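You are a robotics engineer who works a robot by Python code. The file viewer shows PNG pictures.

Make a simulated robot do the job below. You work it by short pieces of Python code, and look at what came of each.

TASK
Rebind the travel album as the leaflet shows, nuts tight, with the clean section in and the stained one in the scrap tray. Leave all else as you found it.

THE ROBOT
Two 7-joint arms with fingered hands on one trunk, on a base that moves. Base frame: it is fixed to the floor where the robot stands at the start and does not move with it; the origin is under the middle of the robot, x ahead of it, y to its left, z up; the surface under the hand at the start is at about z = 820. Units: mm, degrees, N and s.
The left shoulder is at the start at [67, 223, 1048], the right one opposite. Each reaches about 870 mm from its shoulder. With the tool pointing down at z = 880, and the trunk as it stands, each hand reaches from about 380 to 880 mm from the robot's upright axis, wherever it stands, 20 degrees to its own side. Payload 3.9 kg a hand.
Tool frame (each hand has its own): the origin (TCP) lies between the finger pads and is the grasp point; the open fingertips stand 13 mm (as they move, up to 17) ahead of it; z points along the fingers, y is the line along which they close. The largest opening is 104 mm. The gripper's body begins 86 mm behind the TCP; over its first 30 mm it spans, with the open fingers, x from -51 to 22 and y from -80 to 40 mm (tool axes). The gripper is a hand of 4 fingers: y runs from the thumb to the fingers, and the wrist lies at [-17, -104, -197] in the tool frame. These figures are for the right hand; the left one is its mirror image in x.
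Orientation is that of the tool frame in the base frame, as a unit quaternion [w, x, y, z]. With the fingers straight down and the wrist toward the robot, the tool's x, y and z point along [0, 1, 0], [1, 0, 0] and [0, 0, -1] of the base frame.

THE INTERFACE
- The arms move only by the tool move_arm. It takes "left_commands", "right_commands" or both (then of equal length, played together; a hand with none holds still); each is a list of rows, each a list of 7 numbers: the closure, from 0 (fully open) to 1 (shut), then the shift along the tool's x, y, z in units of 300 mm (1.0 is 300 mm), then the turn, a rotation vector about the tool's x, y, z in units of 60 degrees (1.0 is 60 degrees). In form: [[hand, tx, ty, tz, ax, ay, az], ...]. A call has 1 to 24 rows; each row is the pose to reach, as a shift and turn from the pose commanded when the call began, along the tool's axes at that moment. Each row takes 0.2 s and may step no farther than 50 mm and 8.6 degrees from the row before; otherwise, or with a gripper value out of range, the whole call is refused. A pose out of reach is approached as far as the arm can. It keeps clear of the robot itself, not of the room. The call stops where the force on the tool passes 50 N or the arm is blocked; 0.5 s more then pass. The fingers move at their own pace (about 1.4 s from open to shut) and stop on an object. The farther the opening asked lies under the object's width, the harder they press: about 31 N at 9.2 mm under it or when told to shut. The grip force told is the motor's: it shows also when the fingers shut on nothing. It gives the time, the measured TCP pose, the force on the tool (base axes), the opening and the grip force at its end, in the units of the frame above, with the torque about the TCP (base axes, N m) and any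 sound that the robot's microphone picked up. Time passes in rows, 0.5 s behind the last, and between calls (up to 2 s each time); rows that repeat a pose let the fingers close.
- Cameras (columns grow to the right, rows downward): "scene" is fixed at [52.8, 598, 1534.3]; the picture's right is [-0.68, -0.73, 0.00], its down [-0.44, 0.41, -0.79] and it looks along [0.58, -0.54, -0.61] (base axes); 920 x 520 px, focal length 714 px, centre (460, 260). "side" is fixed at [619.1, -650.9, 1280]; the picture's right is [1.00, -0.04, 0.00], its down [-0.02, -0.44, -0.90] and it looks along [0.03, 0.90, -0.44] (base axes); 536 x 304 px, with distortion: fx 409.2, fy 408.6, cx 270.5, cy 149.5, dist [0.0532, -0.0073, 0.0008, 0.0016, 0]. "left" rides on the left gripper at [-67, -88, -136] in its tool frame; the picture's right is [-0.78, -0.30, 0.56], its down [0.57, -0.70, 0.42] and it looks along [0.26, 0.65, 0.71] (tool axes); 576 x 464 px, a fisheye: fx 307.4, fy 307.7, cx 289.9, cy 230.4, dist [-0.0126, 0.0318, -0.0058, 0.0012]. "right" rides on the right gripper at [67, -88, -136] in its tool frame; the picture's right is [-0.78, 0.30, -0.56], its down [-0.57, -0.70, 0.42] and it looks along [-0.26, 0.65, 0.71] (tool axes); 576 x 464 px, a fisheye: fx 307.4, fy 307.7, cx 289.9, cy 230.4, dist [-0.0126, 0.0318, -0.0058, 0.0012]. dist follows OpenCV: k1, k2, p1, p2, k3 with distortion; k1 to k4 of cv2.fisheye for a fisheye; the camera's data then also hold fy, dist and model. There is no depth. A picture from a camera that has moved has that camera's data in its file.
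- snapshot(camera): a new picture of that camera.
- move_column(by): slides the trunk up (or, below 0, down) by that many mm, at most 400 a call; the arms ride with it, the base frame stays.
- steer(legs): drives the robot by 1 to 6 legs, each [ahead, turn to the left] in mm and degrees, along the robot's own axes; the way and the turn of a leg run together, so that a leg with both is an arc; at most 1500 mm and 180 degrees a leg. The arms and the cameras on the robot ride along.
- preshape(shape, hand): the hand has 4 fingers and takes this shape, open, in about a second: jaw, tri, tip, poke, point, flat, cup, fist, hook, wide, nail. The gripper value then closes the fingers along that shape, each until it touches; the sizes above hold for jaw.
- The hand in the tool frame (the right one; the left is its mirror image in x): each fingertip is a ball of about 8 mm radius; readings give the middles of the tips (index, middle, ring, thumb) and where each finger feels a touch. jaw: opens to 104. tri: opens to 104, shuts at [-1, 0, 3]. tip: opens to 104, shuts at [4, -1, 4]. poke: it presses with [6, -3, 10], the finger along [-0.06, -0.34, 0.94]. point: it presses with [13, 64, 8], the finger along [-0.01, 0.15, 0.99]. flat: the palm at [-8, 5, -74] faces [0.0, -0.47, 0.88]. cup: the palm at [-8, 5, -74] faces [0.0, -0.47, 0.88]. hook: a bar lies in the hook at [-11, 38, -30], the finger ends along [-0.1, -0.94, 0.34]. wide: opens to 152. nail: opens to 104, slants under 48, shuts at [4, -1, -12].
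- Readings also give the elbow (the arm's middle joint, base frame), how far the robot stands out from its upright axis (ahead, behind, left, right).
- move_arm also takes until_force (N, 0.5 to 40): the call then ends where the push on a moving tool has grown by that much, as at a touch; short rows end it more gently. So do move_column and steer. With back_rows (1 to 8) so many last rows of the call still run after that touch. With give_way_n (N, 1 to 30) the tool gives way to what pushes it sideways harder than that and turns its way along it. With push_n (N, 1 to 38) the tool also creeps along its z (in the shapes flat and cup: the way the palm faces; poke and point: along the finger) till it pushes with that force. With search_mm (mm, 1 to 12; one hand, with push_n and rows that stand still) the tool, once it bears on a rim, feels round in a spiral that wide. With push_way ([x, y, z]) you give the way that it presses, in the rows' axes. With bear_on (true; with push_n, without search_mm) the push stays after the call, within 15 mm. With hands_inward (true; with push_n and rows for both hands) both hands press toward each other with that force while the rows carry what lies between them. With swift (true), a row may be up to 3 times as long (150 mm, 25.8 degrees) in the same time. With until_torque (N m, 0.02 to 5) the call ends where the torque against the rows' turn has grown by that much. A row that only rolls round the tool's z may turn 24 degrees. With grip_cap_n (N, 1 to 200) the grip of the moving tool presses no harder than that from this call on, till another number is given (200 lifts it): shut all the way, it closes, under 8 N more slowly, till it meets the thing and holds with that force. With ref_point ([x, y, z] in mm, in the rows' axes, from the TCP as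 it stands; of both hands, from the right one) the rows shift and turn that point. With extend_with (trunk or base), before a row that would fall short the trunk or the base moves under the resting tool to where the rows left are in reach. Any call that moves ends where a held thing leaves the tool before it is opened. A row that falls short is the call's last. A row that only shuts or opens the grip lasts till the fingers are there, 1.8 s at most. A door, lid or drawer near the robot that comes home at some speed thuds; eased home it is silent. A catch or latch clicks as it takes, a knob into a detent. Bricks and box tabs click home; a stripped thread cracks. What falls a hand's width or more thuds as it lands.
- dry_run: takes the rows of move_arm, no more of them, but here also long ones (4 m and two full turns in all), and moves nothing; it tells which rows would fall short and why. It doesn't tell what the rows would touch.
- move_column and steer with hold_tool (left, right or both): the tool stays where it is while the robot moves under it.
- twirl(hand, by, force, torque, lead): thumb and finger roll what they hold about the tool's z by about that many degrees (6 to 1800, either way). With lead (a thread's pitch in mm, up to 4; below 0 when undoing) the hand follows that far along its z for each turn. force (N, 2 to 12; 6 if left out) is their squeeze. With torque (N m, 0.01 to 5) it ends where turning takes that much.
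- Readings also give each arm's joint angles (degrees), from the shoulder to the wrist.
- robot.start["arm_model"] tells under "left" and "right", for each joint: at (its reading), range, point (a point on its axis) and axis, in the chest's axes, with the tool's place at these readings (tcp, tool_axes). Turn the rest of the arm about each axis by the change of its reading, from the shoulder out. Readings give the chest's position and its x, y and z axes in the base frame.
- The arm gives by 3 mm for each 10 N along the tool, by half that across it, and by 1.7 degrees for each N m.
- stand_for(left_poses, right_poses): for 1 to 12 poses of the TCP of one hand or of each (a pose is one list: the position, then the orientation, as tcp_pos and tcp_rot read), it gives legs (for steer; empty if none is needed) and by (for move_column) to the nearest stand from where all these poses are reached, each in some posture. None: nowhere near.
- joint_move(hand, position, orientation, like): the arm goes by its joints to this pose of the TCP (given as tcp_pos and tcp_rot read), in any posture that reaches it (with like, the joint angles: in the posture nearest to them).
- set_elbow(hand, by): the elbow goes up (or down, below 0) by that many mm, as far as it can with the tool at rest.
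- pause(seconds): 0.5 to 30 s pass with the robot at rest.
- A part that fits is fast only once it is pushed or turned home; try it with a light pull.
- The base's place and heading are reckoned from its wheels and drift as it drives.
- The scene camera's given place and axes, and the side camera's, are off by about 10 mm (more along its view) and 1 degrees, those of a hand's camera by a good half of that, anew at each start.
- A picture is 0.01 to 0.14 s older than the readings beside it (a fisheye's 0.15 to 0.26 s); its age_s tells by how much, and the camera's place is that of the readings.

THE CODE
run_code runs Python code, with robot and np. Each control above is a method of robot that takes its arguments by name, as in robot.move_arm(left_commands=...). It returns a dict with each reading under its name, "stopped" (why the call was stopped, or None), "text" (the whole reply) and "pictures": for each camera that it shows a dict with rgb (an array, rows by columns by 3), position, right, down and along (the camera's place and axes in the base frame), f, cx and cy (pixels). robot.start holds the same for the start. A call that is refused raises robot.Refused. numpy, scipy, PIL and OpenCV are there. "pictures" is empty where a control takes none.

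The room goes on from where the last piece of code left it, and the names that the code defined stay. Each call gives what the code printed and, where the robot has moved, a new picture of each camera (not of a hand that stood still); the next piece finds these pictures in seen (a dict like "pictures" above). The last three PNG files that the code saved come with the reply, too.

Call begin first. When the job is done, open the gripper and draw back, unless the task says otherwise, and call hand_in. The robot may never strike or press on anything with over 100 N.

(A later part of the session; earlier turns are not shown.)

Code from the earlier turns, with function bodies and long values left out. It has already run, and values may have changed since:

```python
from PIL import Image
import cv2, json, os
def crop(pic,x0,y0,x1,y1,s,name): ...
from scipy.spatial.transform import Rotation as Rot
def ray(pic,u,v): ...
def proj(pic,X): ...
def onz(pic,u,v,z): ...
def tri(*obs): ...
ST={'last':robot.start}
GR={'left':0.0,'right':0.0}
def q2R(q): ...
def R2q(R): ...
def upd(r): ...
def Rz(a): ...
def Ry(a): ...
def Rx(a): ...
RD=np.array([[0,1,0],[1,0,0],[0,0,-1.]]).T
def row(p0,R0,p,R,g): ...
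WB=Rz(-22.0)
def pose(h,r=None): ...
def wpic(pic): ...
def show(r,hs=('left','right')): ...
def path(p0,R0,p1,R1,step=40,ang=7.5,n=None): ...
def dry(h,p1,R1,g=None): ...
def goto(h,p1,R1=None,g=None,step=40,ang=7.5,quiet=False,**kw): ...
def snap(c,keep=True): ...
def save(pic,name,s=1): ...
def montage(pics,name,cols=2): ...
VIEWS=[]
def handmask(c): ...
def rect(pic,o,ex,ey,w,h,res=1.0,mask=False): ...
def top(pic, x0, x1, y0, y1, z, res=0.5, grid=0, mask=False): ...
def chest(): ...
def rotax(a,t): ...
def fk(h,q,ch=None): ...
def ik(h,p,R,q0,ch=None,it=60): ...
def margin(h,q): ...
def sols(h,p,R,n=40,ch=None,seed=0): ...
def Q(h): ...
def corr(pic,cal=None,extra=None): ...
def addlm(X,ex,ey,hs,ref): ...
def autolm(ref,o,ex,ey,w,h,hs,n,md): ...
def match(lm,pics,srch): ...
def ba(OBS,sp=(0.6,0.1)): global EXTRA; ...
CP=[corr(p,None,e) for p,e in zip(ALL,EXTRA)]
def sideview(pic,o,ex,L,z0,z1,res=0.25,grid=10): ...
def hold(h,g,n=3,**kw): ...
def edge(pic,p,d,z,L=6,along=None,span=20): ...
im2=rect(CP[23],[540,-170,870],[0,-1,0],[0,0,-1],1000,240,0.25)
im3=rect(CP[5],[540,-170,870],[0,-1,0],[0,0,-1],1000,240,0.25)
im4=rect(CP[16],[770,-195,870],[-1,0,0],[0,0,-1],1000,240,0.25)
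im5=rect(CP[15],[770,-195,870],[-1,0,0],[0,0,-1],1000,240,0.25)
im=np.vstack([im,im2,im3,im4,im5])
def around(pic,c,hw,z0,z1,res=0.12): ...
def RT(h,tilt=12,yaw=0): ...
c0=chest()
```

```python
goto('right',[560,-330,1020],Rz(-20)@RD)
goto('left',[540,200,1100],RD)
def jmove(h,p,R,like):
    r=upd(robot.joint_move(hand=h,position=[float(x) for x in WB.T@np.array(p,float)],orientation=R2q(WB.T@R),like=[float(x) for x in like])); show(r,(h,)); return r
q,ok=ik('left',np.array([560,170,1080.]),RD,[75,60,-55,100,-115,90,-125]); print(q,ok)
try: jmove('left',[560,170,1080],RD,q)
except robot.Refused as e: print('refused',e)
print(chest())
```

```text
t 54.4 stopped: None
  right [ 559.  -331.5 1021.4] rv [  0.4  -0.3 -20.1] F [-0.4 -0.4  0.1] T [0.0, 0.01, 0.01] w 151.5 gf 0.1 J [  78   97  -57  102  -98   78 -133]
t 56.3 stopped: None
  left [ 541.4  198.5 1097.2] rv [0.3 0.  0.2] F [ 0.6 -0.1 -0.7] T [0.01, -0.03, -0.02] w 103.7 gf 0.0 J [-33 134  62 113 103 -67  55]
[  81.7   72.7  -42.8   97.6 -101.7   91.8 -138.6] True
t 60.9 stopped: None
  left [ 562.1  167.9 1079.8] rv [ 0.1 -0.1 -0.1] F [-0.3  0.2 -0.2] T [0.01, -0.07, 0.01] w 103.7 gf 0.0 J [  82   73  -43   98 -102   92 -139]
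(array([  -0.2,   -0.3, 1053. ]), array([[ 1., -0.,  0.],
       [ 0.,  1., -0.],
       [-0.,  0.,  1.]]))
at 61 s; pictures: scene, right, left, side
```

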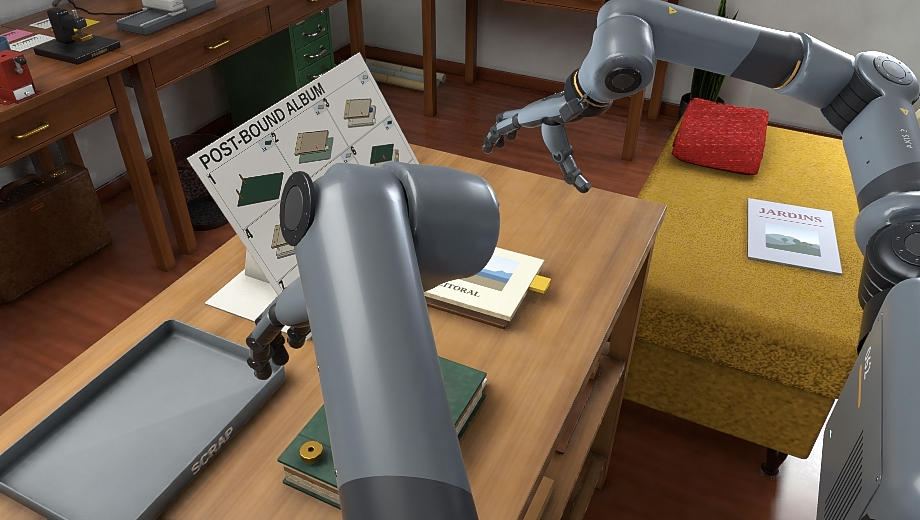

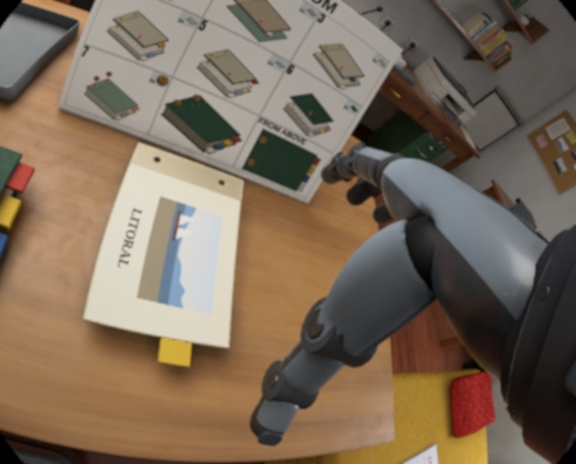

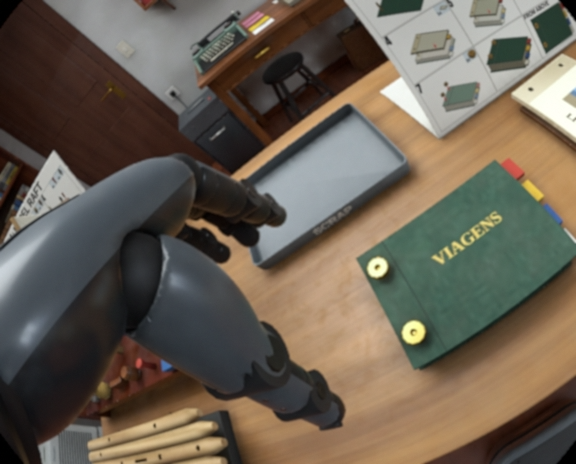

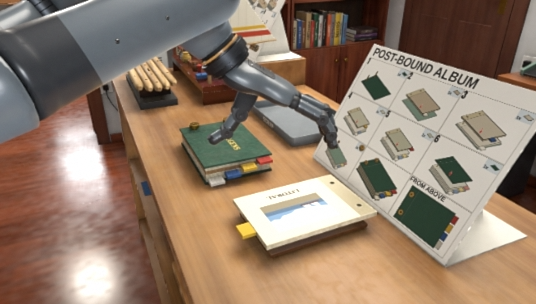

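```python
CMD={'left':(np.array([560,170,1080.]),RD.copy())}
jmove('right',[560,-250,1020],RD,Q('right')); CMD['right']=(np.array([560,-250,1020.]),RD.copy())
def send(way,g=None,quiet=False,**kw):
    """way: {hand: [(p,R),...]} absolute commanded poses"""
    if g is not None:
        for h in way: GR[h]=g[h] if isinstance(g,dict) else g
    n=len(next(iter(way.values())))
    for a in range(0,n,24):
        args={h+'_commands':[row(*CMD[h],p,R,GR[h]) for p,R in w[a:a+24]] for h,w in way.items()}
        r=upd(robot.move_arm(**args,**kw))
        bad=r['stopped'] or 'out of reach' in r['text']
        for h,w in way.items(): CMD[h]=pose(h) if bad else (np.array(w[a:a+24][-1][0],float),w[a:a+24][-1][1])
        if bad: break
    if not quiet or bad:
        show(r,tuple(way))
        for h in way: print('   err',h,pose(h)[0]-CMD[h][0])
    return r
def go(h,p,R=None,g=None,step=40,ang=7.5,still=0,**kw):
    R=CMD[h][1] if R is None else R
    w=path(*CMD[h],np.array(p,float),R,step,ang); return send({h:w+[w[-1]]*still},g,**kw)
def rel(h,d,**kw): return go(h,CMD[h][0]+np.array(d,float),**kw)
def tips(h,r=None):
    r=r or ST['last']; p,R=pose(h,r); return p+np.array(r[h+'_fingertips'])@R.T
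for h in('left','right'): upd(robot.preshape(shape='tip',hand=h)); GR[h]=0
go('left',[600,80,890],RD,g=0.7)
r=go('left',[600,80,870],step=2,until_force=2.0); print(tips('left')[[0,3]])
r=rel('left',[0,0,40]); go('left',[560,220,960],RD)
go('right',[600,-20,960],RD,g=0.7); go('right',[600,-20,890])
r=go('right',[600,-20,870],step=2,until_force=2.0); print(tips('right')[[0,3]])
r=rel('right',[0,0,40])
```

```text
t 61.9 stopped: None
  right [ 559.5 -248.9 1018.8] rv [-0.1 -0.3  0. ] F [-0.1  0.  -0.1] T [0.0, 0.01, 0.02] w 151.5 gf 0.0 J [  71   89  -47  103  -95   76 -145]
t 65.8 stopped: None
  left [601.   80.2 892. ] rv [-0.1  0.1 -0.1] F [-0.3  0.3  0.6] T [0.0, 0.0, 0.01] w 31.1 gf 0.0 J [  73   56  -56   98 -121   78 -124]
   err left [1.  0.2 2. ]
t 68.2 stopped: stopped in row 8 (left hand): the force on the tool changed by as much as was asked; the commanded pose now lies on the row's line, as far along as the tool got
  left [600.   79.5 878. ] rv [-0.2 -0.1 -0.1] F [0.5 0.4 0.3] T [0.01, 0.01, -0.02] w 31.0 gf 0.1 J [  72   56  -57   99 -122   77 -123]
   # left_touch: [[-12.9, 23.6, 13.7], -, -, -]
   # stopped in row 8 (left hand): the force on the tool changed by as much as was asked; the commanded pose now lies on the row's line, as far along as the tool got
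   err left [0. 0. 0.]
[[622.8  70.5 874.3]
 [575.7  79.3 874.5]]
t 69.3 stopped: None
  left [600.6  80.  918.4] rv [-0.1 -0.1  0. ] F [ 0.6 -0.8  0.1] T [0.03, 0.02, 0.03] w 31.0 gf 0.1 J [  75   57  -55   98 -119   80 -125]
   err left [0.6 0.5 0.4]
t 70.9 stopped: None
  left [560.3 219.6 963.6] rv [-0.1 -0.2 -0.1] F [ 0.4  0.1 -1.3] T [-0.0, -0.01, 0.03] w 31.0 gf 0.2 J [  66   84  -46  108 -103   74 -138]
   err left [ 0.3 -0.4  3.6]
t 73.1 stopped: None
  right [601.1 -19.5 958.9] rv [ 0.1 -0.2 -0.2] F [1.3 0.1 0.1] T [0.02, -0.01, -0.01] w 29.9 gf 0.0 J [  85   49  -59   91 -117   84 -121]
   err right [ 1.1  0.5 -1.1]
t 74.1 stopped: None
  right [602.9 -18.2 889.1] rv [ 0.1 -0.2 -0.1] F [-1.4  0.2  0.3] T [-0.01, -0.02, 0.01] w 29.9 gf 0.1 J [  80   48  -63   93 -122   79 -118]
   err right [ 2.9  1.8 -0.9]
t 76.2 stopped: stopped in row 8 (right hand): the force on the tool changed by as much as was asked; the commanded pose now lies on the row's line, as far along as the tool got
  right [602.6 -19.8 878.6] rv [ 0.1 -0.2 -0.2] F [0.6 0.4 0.2] T [-0.01, 0.02, 0.04] w 30.2 gf 0.0 J [  79   48  -64   93 -123   78 -117]
   # right_touch: [[12.6, 23.2, 13.3], -, -, -]
   # stopped in row 8 (right hand): the force on the tool changed by as much as was asked; the commanded pose now lies on the row's line, as far along as the tool got
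   err right [0. 0. 0.]
[[624.3 -10.3 875.4]
 [578.8 -19.2 875.7]]
t 76.8 stopped: None
  right [601.6 -19.9 920.1] rv [ 0.1 -0.2 -0.1] F [ 0.6 -0.1 -0.3] T [-0.01, -0.04, 0.01] w 34.0 gf 0.1 J [  82   49  -62   93 -119   81 -119]
   err right [-0.9 -0.2  1.5]
at 77 s; pictures: scene, right, left, side
```

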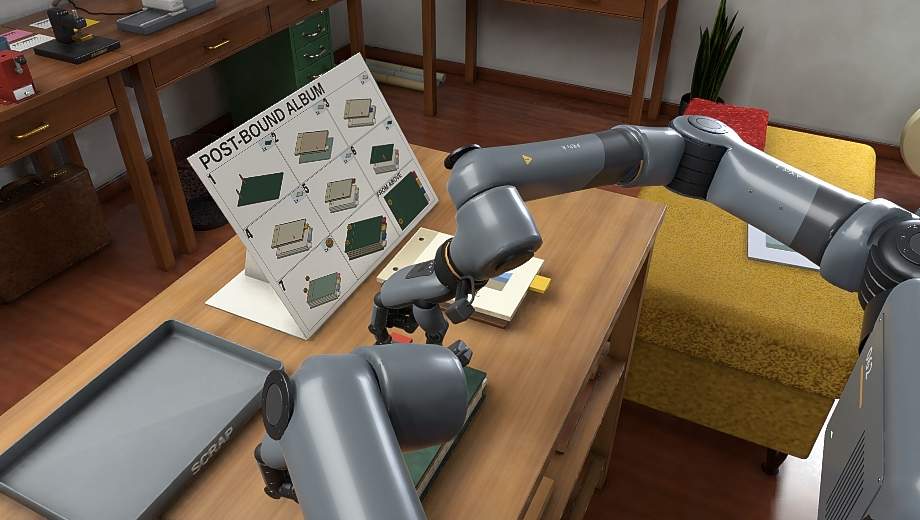

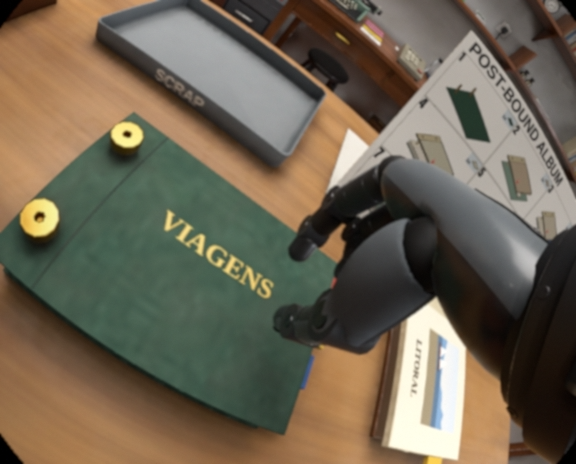

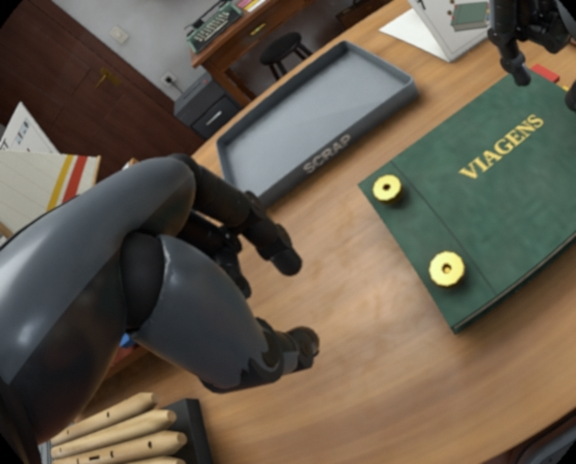

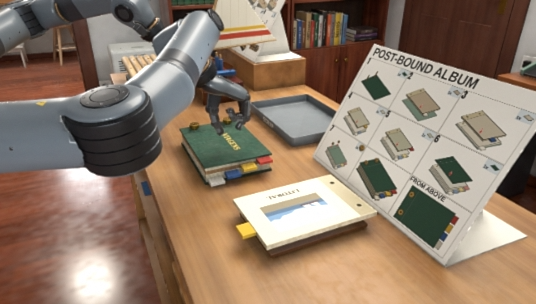

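```python
def look(c):
    p=snap(c,False); p['cam']=c; return corr(p)
go('right',[598,-45,900],RT('right',20),g=0.6,still=2)
go('right',[598,-45,881],step=5,quiet=True)
r=go('right',[598,-45,868],step=1.5,until_force=2.0)
r=upd(robot.move_arm(right_commands=[[GR['right'],0,0,0,0,0,0]]*5,push_n=7,push_way=[float(x) for x in CMD['right'][1].T@np.array([0,0,-1.])],bear_on=True)); show(r,('right',)); CMD['right']=pose('right')
go('left',[554.4,141.6,905],RD,g=0.62,still=4)
pl=look('left')
def tipsinfo(h):
    t=tips(h); print(h,'index',t[0],'thumb',t[3],'mid',(t[0]+t[3])/2)
tipsinfo('left')
montage([top(pl,525,675,100,175,879.5,0.2,10),top(pl,525,675,100,175,866,0.2,10)],'a.png')
```

```text
t 78.1 stopped: None
  right [597.7 -44.1 902.5] rv [20.   0.   0.1] F [ 0.5 -0.1 -0.9] T [-0.02, -0.01, 0.04] w 40.4 gf 0.1 J [  68   61  -54  100 -112   62 -118]
   err right [-0.3  0.9  2.5]
t 80.3 stopped: stopped in row 3 (right hand): the force on the tool changed by as much as was asked; the commanded pose now lies on the row's line, as far along as the tool got
  right [597.5 -44.8 879. ] rv [19.9 -0.1  0.1] F [0.9 0.5 0.3] T [-0.01, -0.02, 0.0] w 40.7 gf 0.1 J [  66   60  -56  100 -114   60 -117]
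   # right_touch: [-, -, -, [-6.1, -31.4, 12.8]]
   # stopped in row 3 (right hand): the force on the tool changed by as much as was asked; the commanded pose now lies on the row's line, as far along as the tool got
   err right [0. 0. 0.]
t 81.6 stopped: None
  right [597.8 -44.4 878.7] rv [20.1  0.1  0.3] F [-0.6  0.2  4.9] T [-0.02, 0.18, 0.0] w 42.1 gf 0.1 J [  66   60  -56  100 -114   60 -117]
   # right_touch: [-, -, -, [-6.0, -31.9, 12.2]]
t 83.6 stopped: None
  left [552.  141.6 907.8] rv [ 0.1 -0.1 -0.1] F [ 0.  -0.8  0. ] T [-0.03, -0.02, 0.03] w 38.6 gf 0.0 J [  67   72  -52  111 -115   77 -125]
   # right_touch: [-, -, -, [-7.2, -32.2, 11.5]]
   err left [-2.4  0.   2.8]
left index [577.4 133.2 903.5] thumb [523.  141.6 905.2] mid [550.2 137.4 904.3]
at 84 s; pictures: scene, right, left, side, a.png
```

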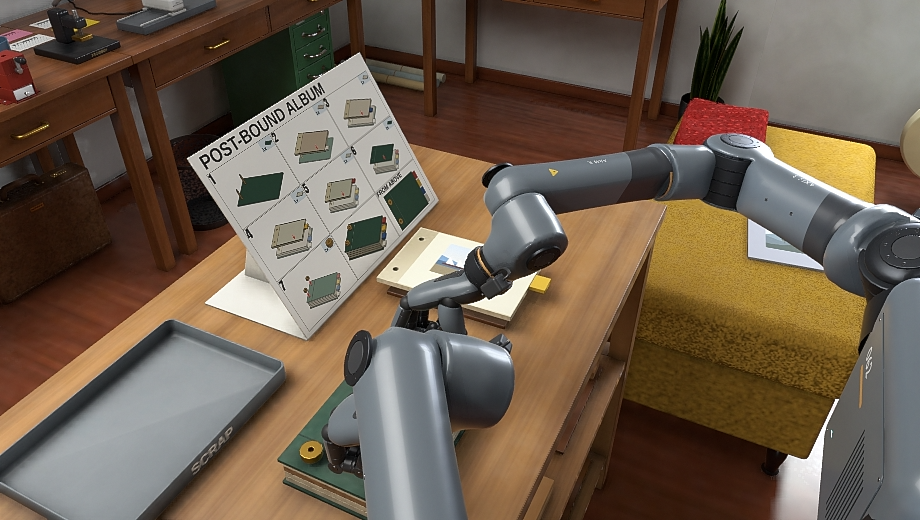

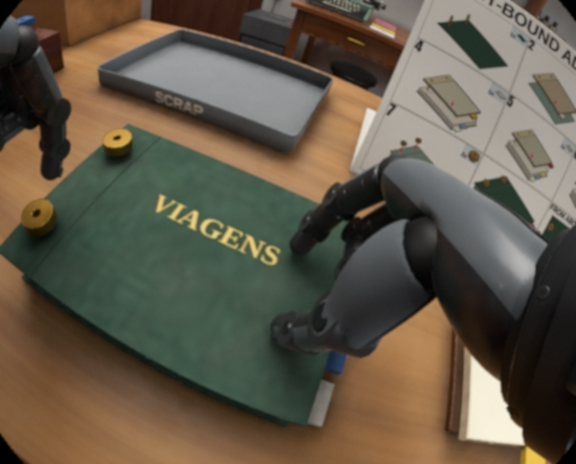

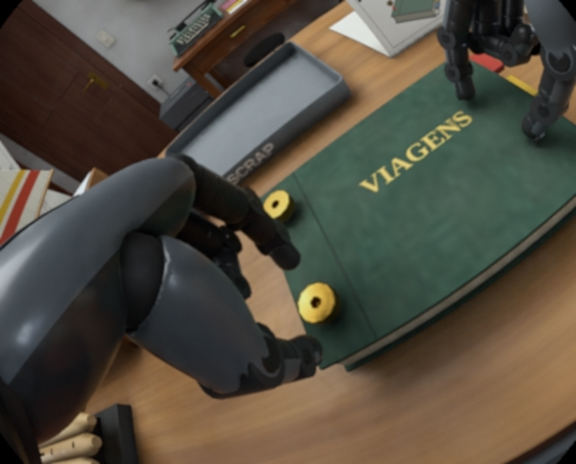

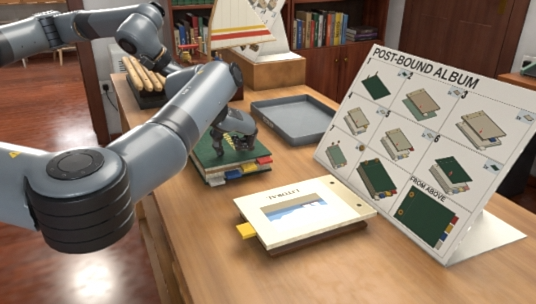

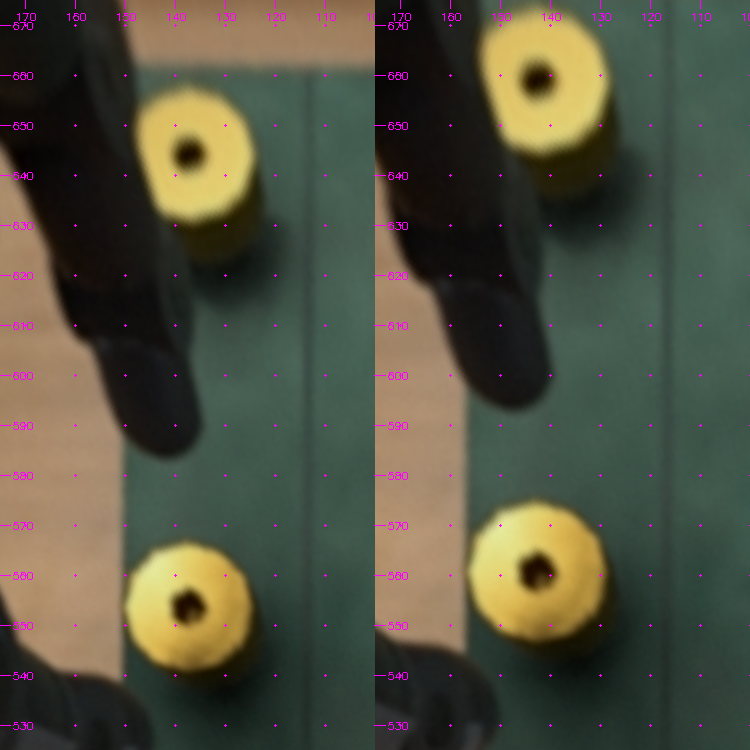

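```python
def servo(h,p,tol=0.9,n=3,gain=0.9,verbose=True):
    p=np.array(p,float)
    for i in range(n):
        e=p-pose(h)[0]
        if verbose: print('   servo',h,e)
        if np.abs(e).max()<tol: break
        rel(h,gain*e,still=1,quiet=True)
    return p-pose(h)[0]
rel('left',np.array([555.2,141.6,890])-pose('left')[0],step=8,still=1)
servo('left',[555.2,141.6,890])
rel('left',np.array([555.2,141.6,880.3])-pose('left')[0],step=3,still=1)
print(servo('left',[555.2,141.6,880.3]))
tipsinfo('left')
```

```text
t 84.5 stopped: None
  left [556.9 141.9 887.7] rv [ 0.1  0.1 -0.1] F [-0.   0.2 -0.1] T [0.01, -0.0, 0.0] w 38.6 gf 0.0 J [  66   71  -53  111 -117   75 -124]
   # right_touch: [-, -, -, [-6.1, -31.9, 12.0]]
   err left [-0.6  0.3  0.5]
   servo left [-1.7 -0.3  2.3]
   servo left [-0.9  0.2  0. ]
t 86.8 stopped: None
  left [553.6 142.5 881.9] rv [ 0.   0.  -0.1] F [ 0.3 -0.4 -0.6] T [-0.0, -0.01, -0.02] w 38.6 gf 0.0 J [  65   71  -53  112 -118   74 -124]
   # right_touch: [-, -, -, [-7.4, -32.7, 12.2]]
   err left [-1.6  1.   2.3]
   servo left [ 1.6 -0.9 -1.6]
   servo left [0.7 0.2 0.3]
[0.7 0.2 0.3]
left index [579.9 132.9 875.7] thumb [525.4 141.3 877.4] mid [552.7 137.1 876.5]
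at 87 s; pictures: scene, left, side
```

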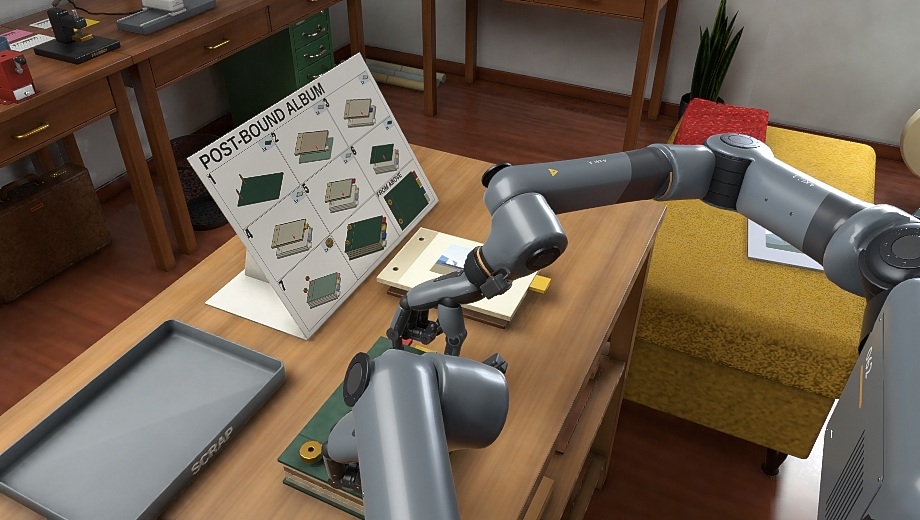

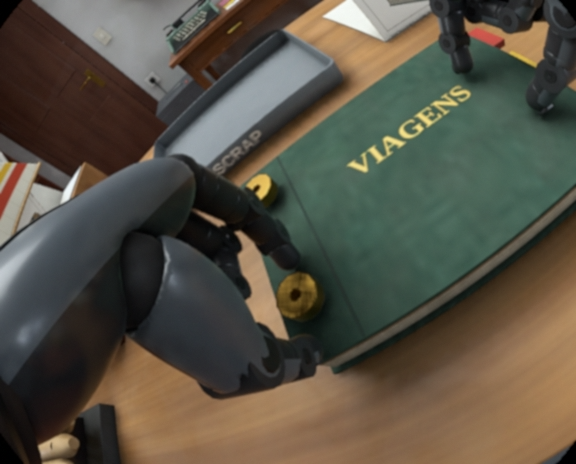

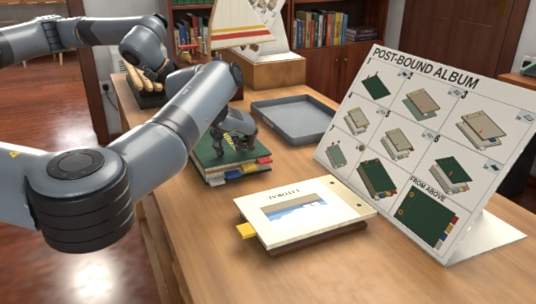

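```python
p_before=look('left'); r_before=look('right')
r=upd(robot.twirl(hand='left',by=-360,force=8)); show(r); print(r['left_fingertips'])
p_after=look('left'); r_after=look('right')
montage([around(p,(553.7,137.1),25,845,900) for p in (p_before,p_after,r_before,r_after)],'a.png',4)
```

```text
t 90.8 stopped: the jaws are shut, and hold nothing
  left [557.  140.2 891.9] rv [ 0.   0.  -0.1] F [-0.5 -0.4  0.5] T [-0.04, -0.02, 0.01] w 0.0 gf 8.5 J [  66   71  -53  111 -117   75 -124]
  right [596.4 -45.1 878.4] rv [20.1  0.2  0.2] F [-0.3 -1.2  7. ] T [-0.06, 0.22, 0.04] w 41.4 gf 0.0 J [  66   60  -56  100 -114   60 -117]
   # right_touch: [-, -, -, [-6.1, -31.0, 10.3]]
   # fingers rolled: 0.0
   # strokes: 0
   # stopped: the jaws are shut, and hold nothing
[[-5.6, -5.4, 1.1], [11.7, -2.3, -57.2], [29.8, -5.5, -64.5], [2.0, -3.5, 0.1]]
at 91 s; pictures: scene, left, side, a.png
```

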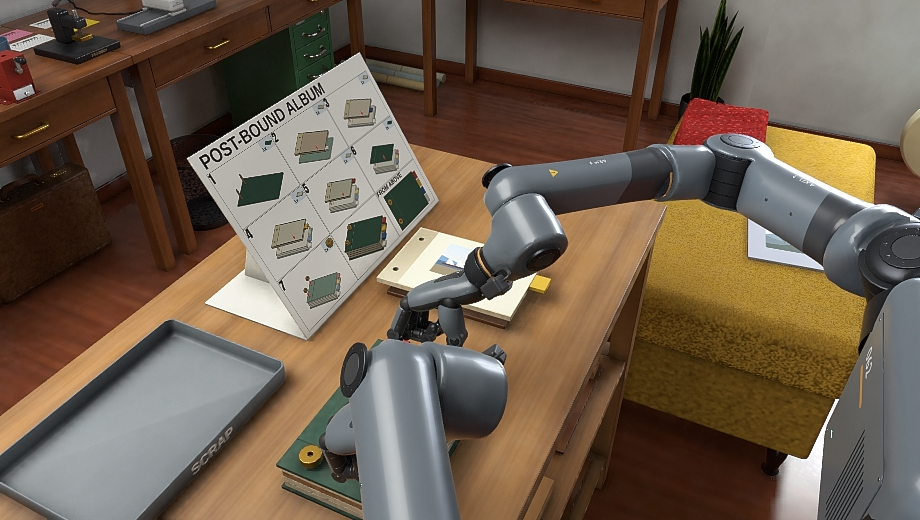

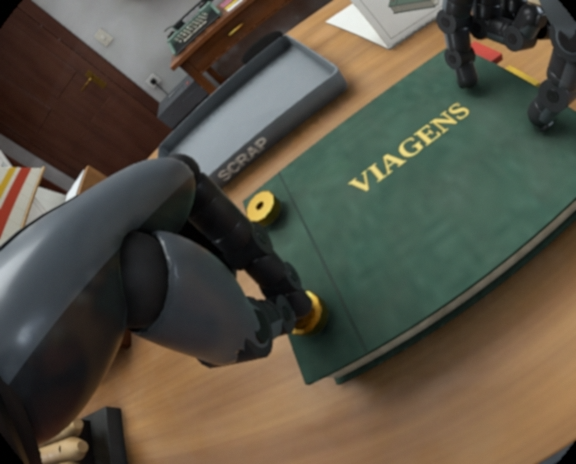

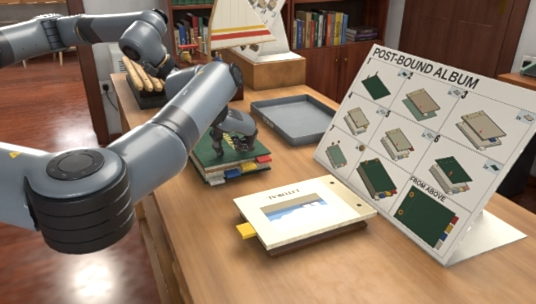

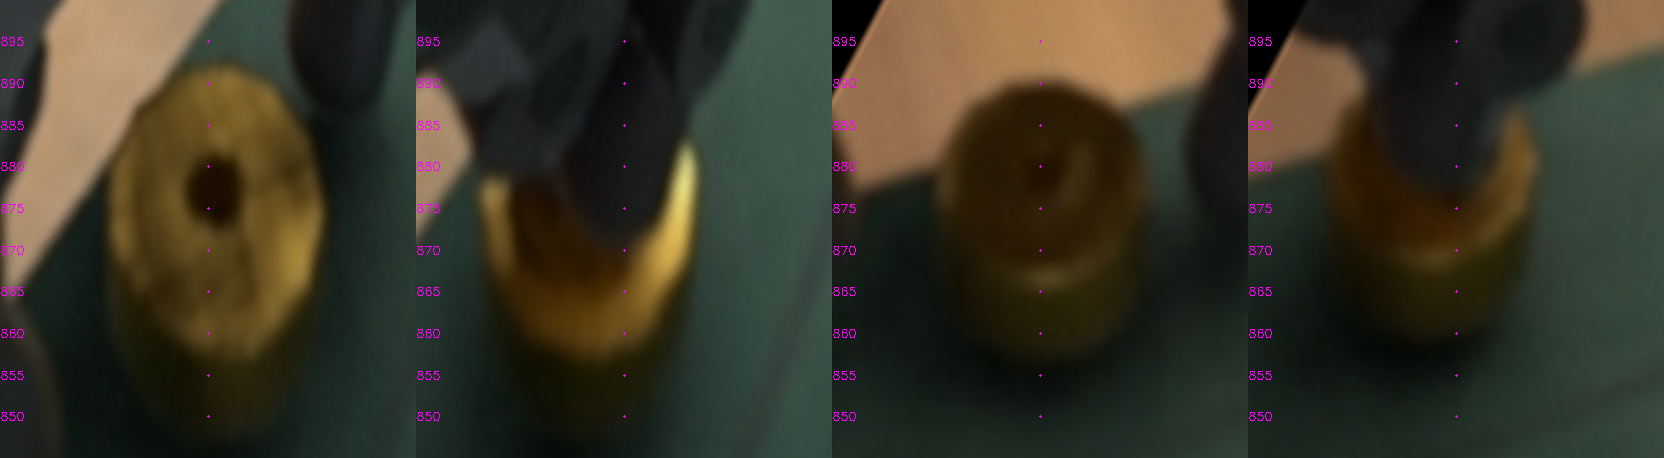

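```python
CMD['left']=pose('left')
rel('left',[0,0,15],g=1.0,quiet=True)
go('left',[555.2,141.6,915],RD,g=0.62,still=4)
pl=look('left'); pr=look('right'); ps=corr(dict(snap('scene'),cam='scene'))
montage([top(pl,500,700,-100,180,866,0.4,20),top(pr,500,700,-100,180,866,0.4,20),top(p_before,500,700,-100,180,866,0.4,20),top(r_before,500,700,-100,180,866,0.4,20)],'a.png')
crop(p_before,200,200,400,400,5,'b.png')
```

```text
t 92.8 stopped: None
  left [555.  141.6 914.4] rv [-0.2 -0.1 -0.1] F [-0.6  0.2  0.1] T [0.0, -0.02, 0.0] w 38.8 gf 0.1 J [  68   72  -51  111 -114   77 -126]
   # right_touch: [-, -, -, [-6.0, -31.9, 11.0]]
   err left [-0.2  0.  -0.6]
at 93 s; pictures: scene, left, side, a.png, b.png
```

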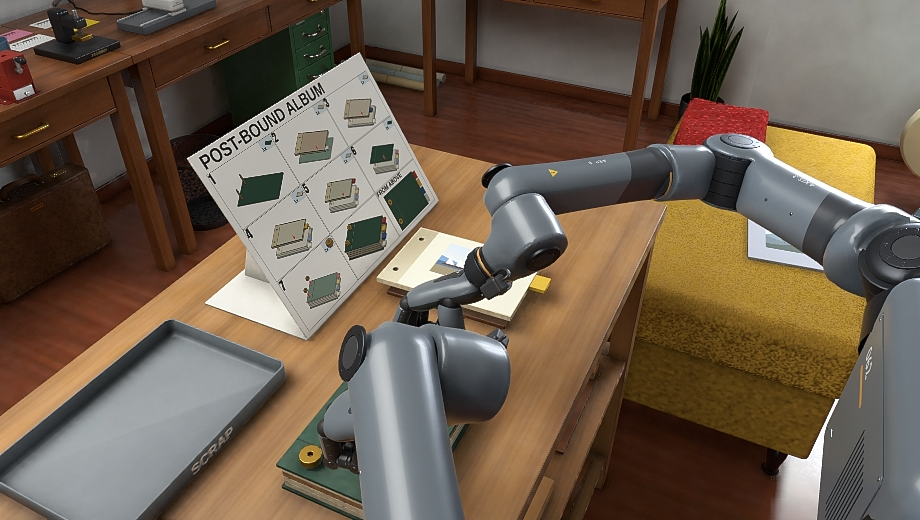

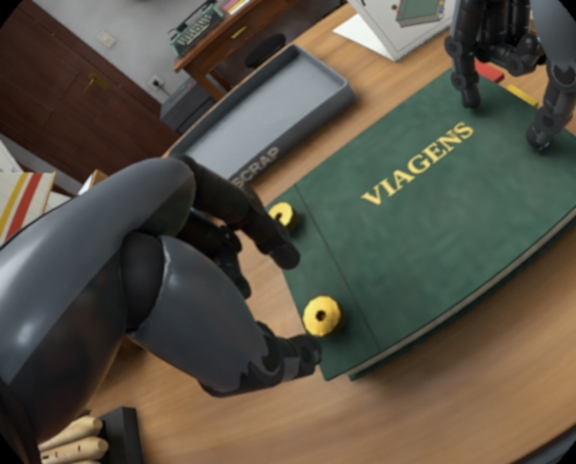

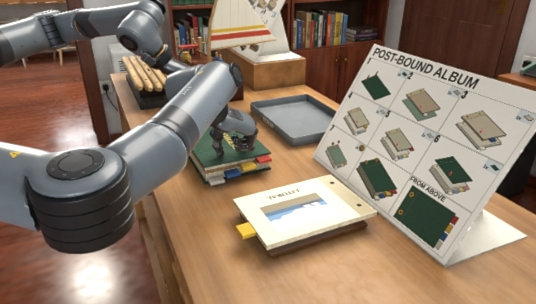

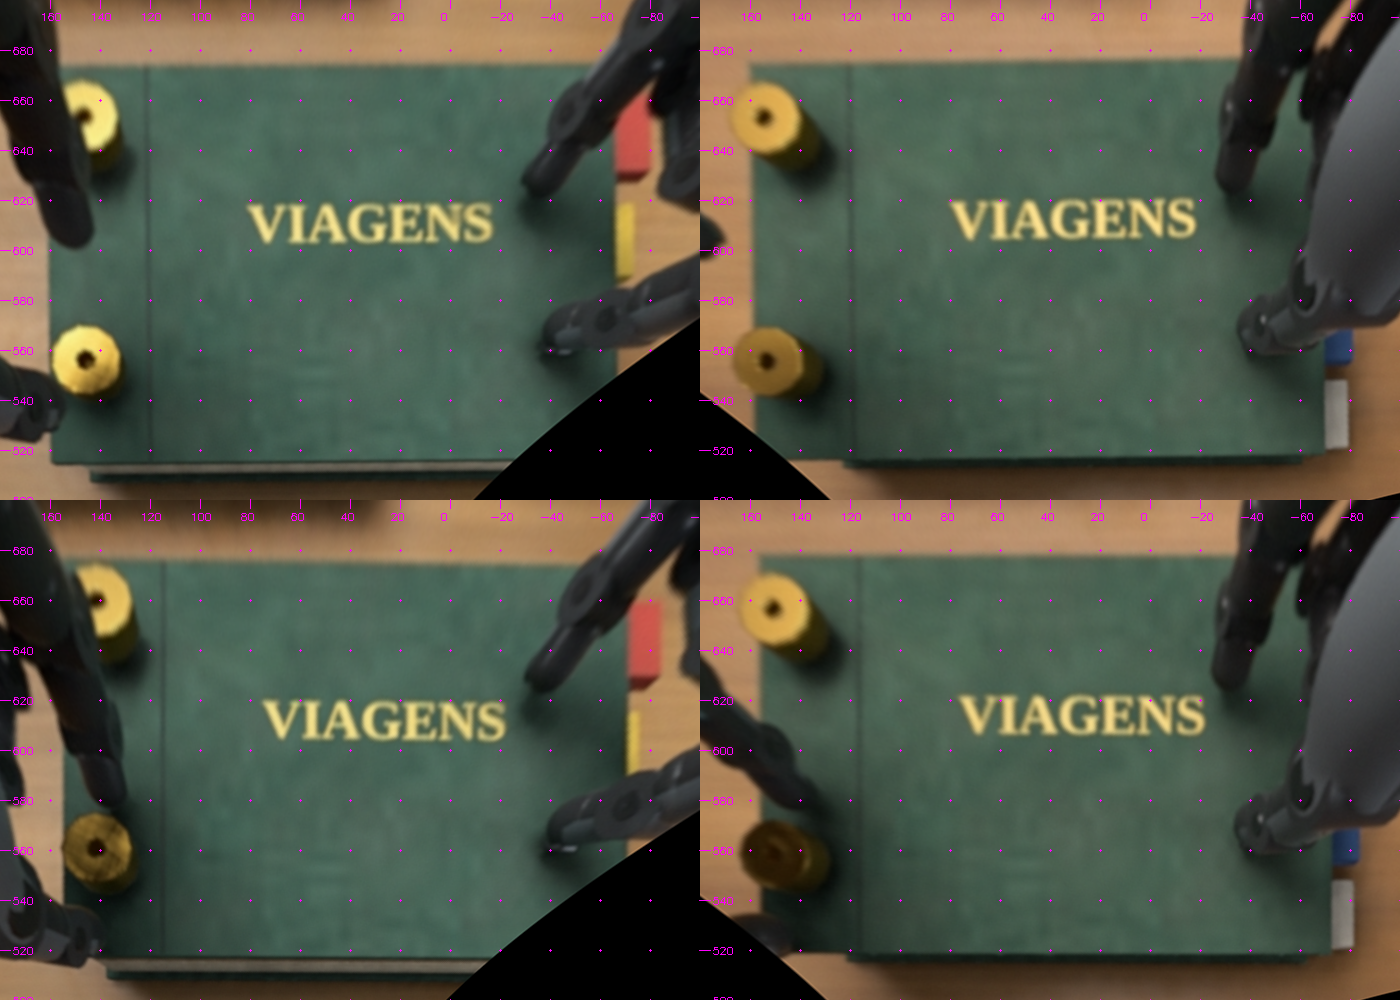

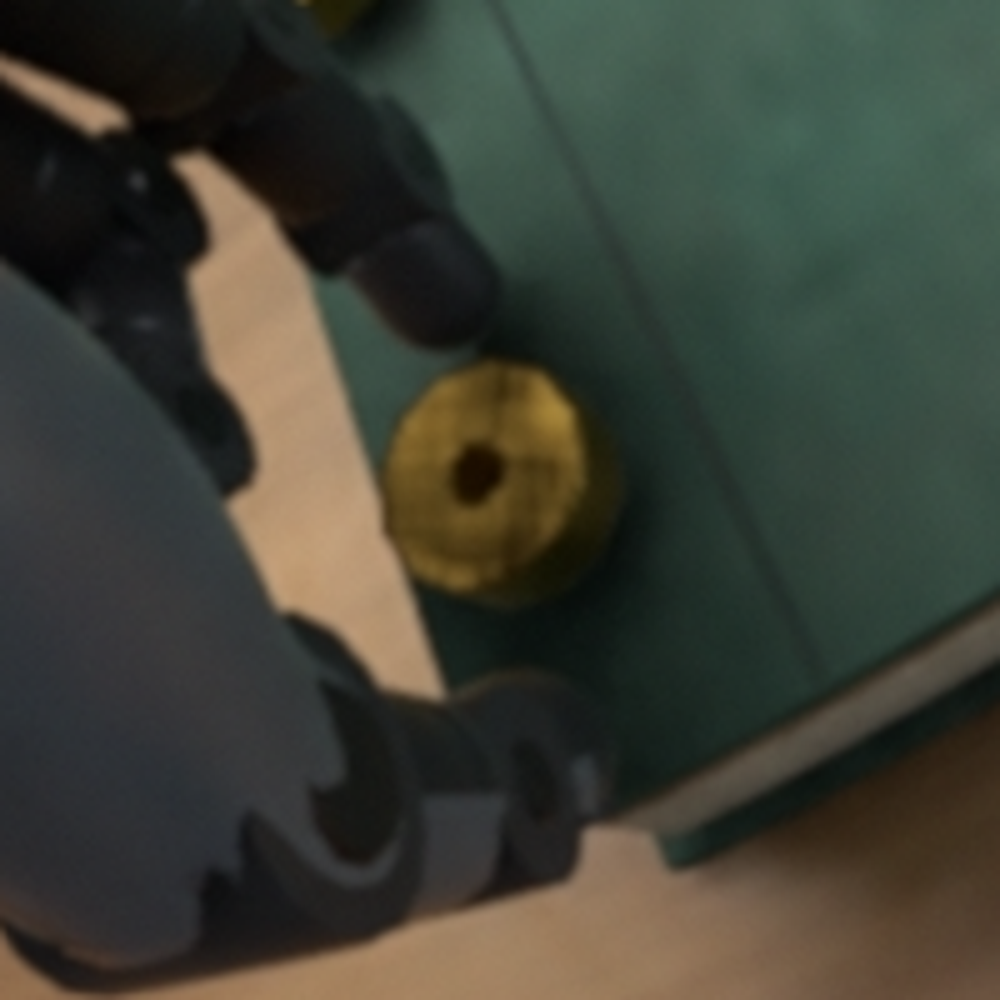

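```python
for c in ('left','right'):
    A=[];B=[];E=[]
    for v,cp in zip(VIEWS,CP):
        if v['cam']!=c: continue
        p,R=v['tcp']; Rc=np.stack([v['right'],v['down'],v['along']],1)
        A.append(R.T@(v['position']-p)); B.append(np.degrees(Rot.from_matrix(R.T@Rc).as_rotvec())); E.append(R.T@(cp['position']-p))
    A=np.array(A);B=np.array(B);E=np.array(E)
    print(c,np.round(A.mean(0),2).tolist(),np.round(A.std(0),2).tolist(),np.round(B.mean(0),2).tolist(),np.round(B.std(0),3).tolist(),np.round(E.mean(0),2).tolist(),np.round(E.std(0),2).tolist())
for i in range(3):
    q=snap('left',False); print(q['position'].round(2).tolist(),q['along'].round(4).tolist(),q['tcp'][0].round(2).tolist())
for i in range(3):
    r=upd(robot.pause(seconds=0.5)); q=snap('left',False); print(pose('left')[0].round(2).tolist(),q['position'].round(2).tolist(),q['along'].round(4).tolist())
```

```text
left [-67.98, -88.22, -136.3] [0.69, 0.79, 0.55] [-36.05, -46.99, -139.82] [0.139, 0.077, 0.07] [-65.17, -79.35, -128.53] [0.83, 0.67, 0.64]
right [68.9, -88.51, -136.14] [1.03, 1.33, 0.9] [-36.04, 47.04, 139.82] [0.13, 0.108, 0.084] [74.84, -98.46, -141.22] [0.91, 1.3, 0.97]
[466.26, 74.24, 1049.4] [0.6491, 0.2632, -0.7137] [554.96, 141.62, 914.4]
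[466.26, 74.24, 1049.4] [0.6491, 0.2632, -0.7137] [554.96, 141.62, 914.4]
[466.26, 74.24, 1049.4] [0.6491, 0.2632, -0.7137] [554.96, 141.62, 914.4]
[554.57, 141.45, 914.7] [465.82, 74.21, 1049.7] [0.6493, 0.2629, -0.7136]
[554.48, 141.49, 914.8] [465.49, 74.99, 1050.4] [0.6497, 0.2636, -0.7131]
[554.55, 141.68, 914.6] [465.62, 75.04, 1050.2] [0.6494, 0.2636, -0.7133]
at 94 s; pictures: scene, side
```

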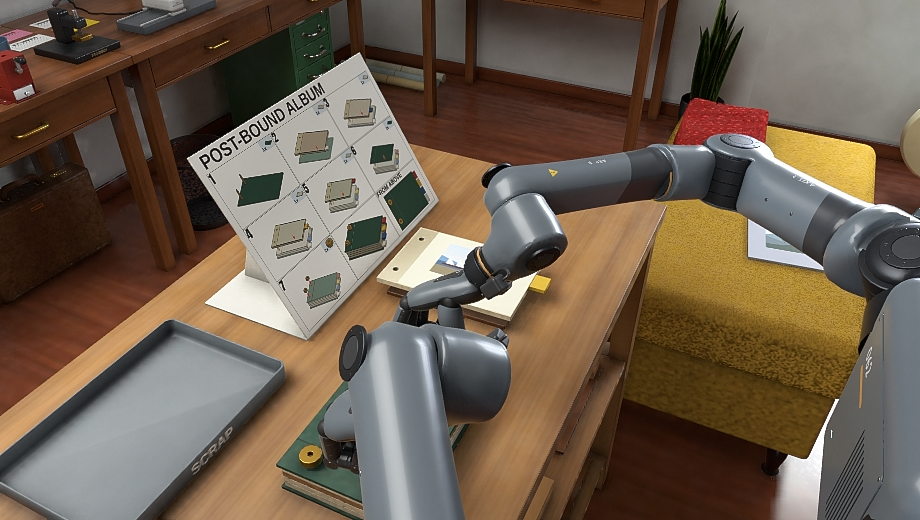

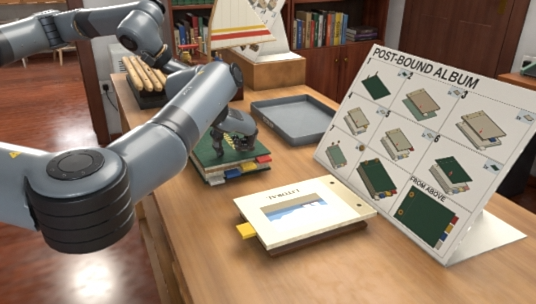

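```python
MOUNT={}; NOM={}
for c in ('left','right'):
    T=[];Rs=[];T0=[];R0=[]
    for v,cp in zip(VIEWS,CP):
        if v['cam']!=c: continue
        p,R=v['tcp']; T.append(R.T@(cp['position']-p)); Rs.append(R.T@np.stack([cp['right'],cp['down'],cp['along']],1))
        T0.append(R.T@(v['position']-p)); R0.append(R.T@np.stack([v['right'],v['down'],v['along']],1))
    MOUNT[c]=(np.mean(T,0),Rot.from_matrix(np.array(Rs)).mean().as_matrix()); NOM[c]=(np.mean(T0,0),Rot.from_matrix(np.array(R0)).mean().as_matrix())
def attach(pic,p,R):
    d=dict(pic); t,Rm=MOUNT[pic['cam']]; d['position']=p+R@t; d['right'],d['down'],d['along']=(R@Rm).T; d['tcp']=(np.array(p),R); return d
def look(c):
    v=snap(c,False); v['cam']=c
    if c not in MOUNT: return corr(v)
    p1,R1=v['tcp']; R2=Rot.from_matrix(np.stack([v['right'],v['down'],v['along']],1)).as_matrix()@NOM[c][1].T
    R=Rot.from_matrix([R1,R2]).mean().as_matrix(); p2=v['position']-R@NOM[c][0]
    d=attach(v,(p1+p2)/2,R); d['tips']=np.array(ST['last'][c+'_fingertips']); d['cmd']=CMD[c]; return d
def overlay(pic,box=None,s=4,pts=()):
    p,R=pic['tcp']; box=box or (0,0,576,464)
    im=np.array(Image.fromarray((255*(pic['rgb']/255.)**0.6).astype(np.uint8)).crop(box).resize(((box[2]-box[0])*s,(box[3]-box[1])*s),Image.LANCZOS))
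    def px(X): return ((proj(pic,X)-box[:2]+0.5)*s-0.5).round().astype(np.int32)
    for t in pic['tips'][[0,3]]:
        X=p+R@t; v=X-pic['position']; v/=np.linalg.norm(v); a=np.cross(v,[0,0,1.]); a/=np.linalg.norm(a); b=np.cross(v,a)
        th=np.linspace(0,6.283,40)[:,None]; cv2.polylines(im,[px(X+8*(np.cos(th)*a+np.sin(th)*b))],True,(255,0,255),1)
    for X in pts: cv2.circle(im,tuple(int(x) for x in px(X)[0]),3,(0,255,255),-1)
    return im
pl=look('left'); pr=look('right')
montage([overlay(pl,(200,200,400,400)),overlay(pr,(220,190,420,390))],'a.png')
montage([top(pl,525,675,100,175,879.5,0.2,10),top(pl,525,675,100,175,866,0.2,10)],'b.png'); print(pl['tcp'][0],CMD['left'][0])
```

```text
[554.4 142.1 914.2] [555.2 141.6 915. ]
at 94 s; pictures: a.png, b.png
```

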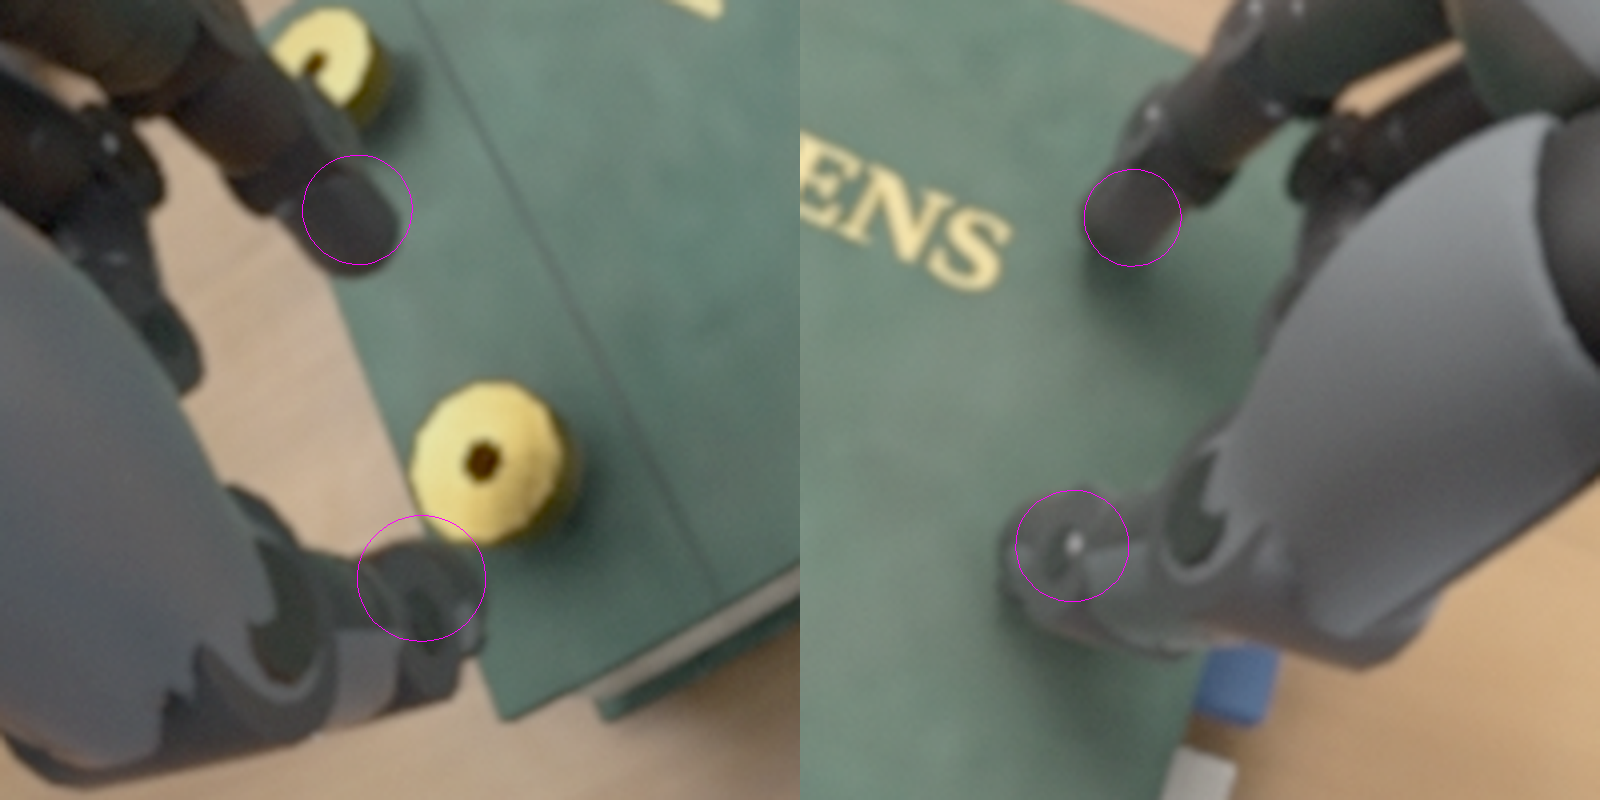

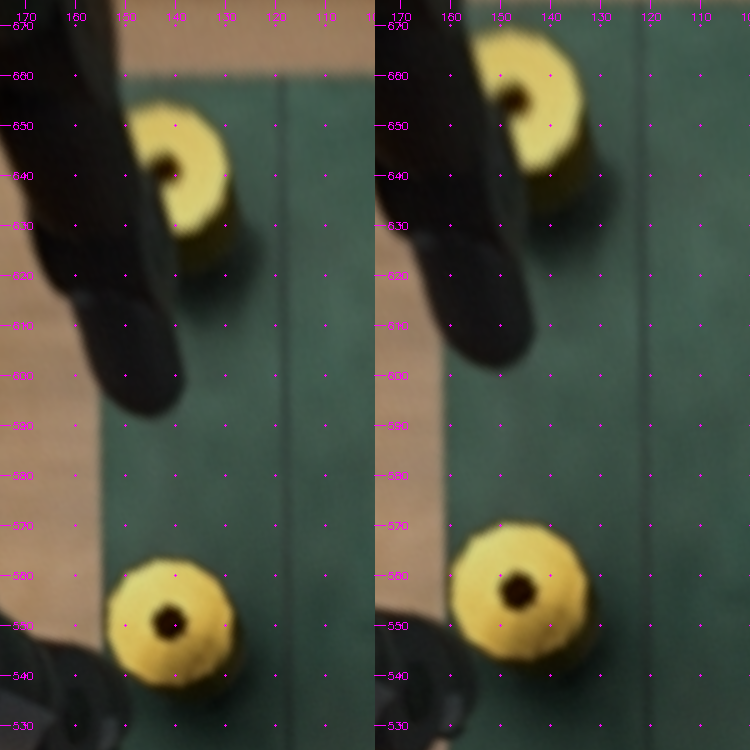

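```python
def movez_touch(h,zmin,f=2.0,step=1.5):
    p,R=CMD[h]; p=p.copy(); R=R.copy()
    n=int(np.ceil((p[2]-zmin)/step)); w=[(p+np.array([0,0,(zmin-p[2])*i/n]),R) for i in range(1,n+1)]
    e0=pose(h)[0]-p
    r=send({h:w},until_force=f)
    if r['stopped']: CMD[h]=(np.array([p[0],p[1],pose(h)[0][2]]),R)
    return r
go('left',[553.3,143.9,886],step=8,still=1,quiet=True)
movez_touch('left',872)
rel('left',[0,0,0.5],quiet=True)
r=hold('left',1.0,8,grip_cap_n=6); show(r,('left',)); print(r['left_fingertips'])
pl=look('left'); pr=look('right')
Image.fromarray(overlay(pl,(200,200,400,400))).save('a.png')
Image.fromarray(overlay(pr,(0,130,150,280),5)).save('b.png')
```

```text
t 97.5 stopped: stopped in row 7 (left hand): the force on the tool changed by as much as was asked; the commanded pose now lies on the row's line, as far along as the tool got
  left [554.1 144.5 878.7] rv [-0.1 -0.1 -0.1] F [ 0.1 -0.3  2.1] T [-0.01, -0.04, 0.05] w 39.0 gf 0.0 J [  65   72  -53  112 -118   74 -124]
   # left_touch: [[-14.1, 27.8, 13.3], -, -, -]
   # right_touch: [-, -, -, [-5.9, -32.7, 12.0]]
   # stopped in row 7 (left hand): the force on the tool changed by as much as was asked; the commanded pose now lies on the row's line, as far along as the tool got
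   err left [0. 0. 0.]
t 100.5 stopped: None
  left [554.4 143.1 889. ] rv [-0.3 -0.9 -0.1] F [ 1.8 -0.1  9.5] T [0.14, 0.28, 0.01] w 0.5 gf 5.9 J [  65   72  -53  112 -117   74 -124]
   # left_touch: [[-7.6, 8.1, 13.0], -, -, [1.1, -14.8, 11.4]]
   # right_touch: [-, -, -, [-7.1, -31.8, 12.6]]
[[-6.9, 4.8, 3.5], [11.5, -3.0, -52.7], [30.3, -7.2, -60.5], [0.5, -11.8, 3.3]]
at 102 s; pictures: scene, left, side, a.png, b.png
```

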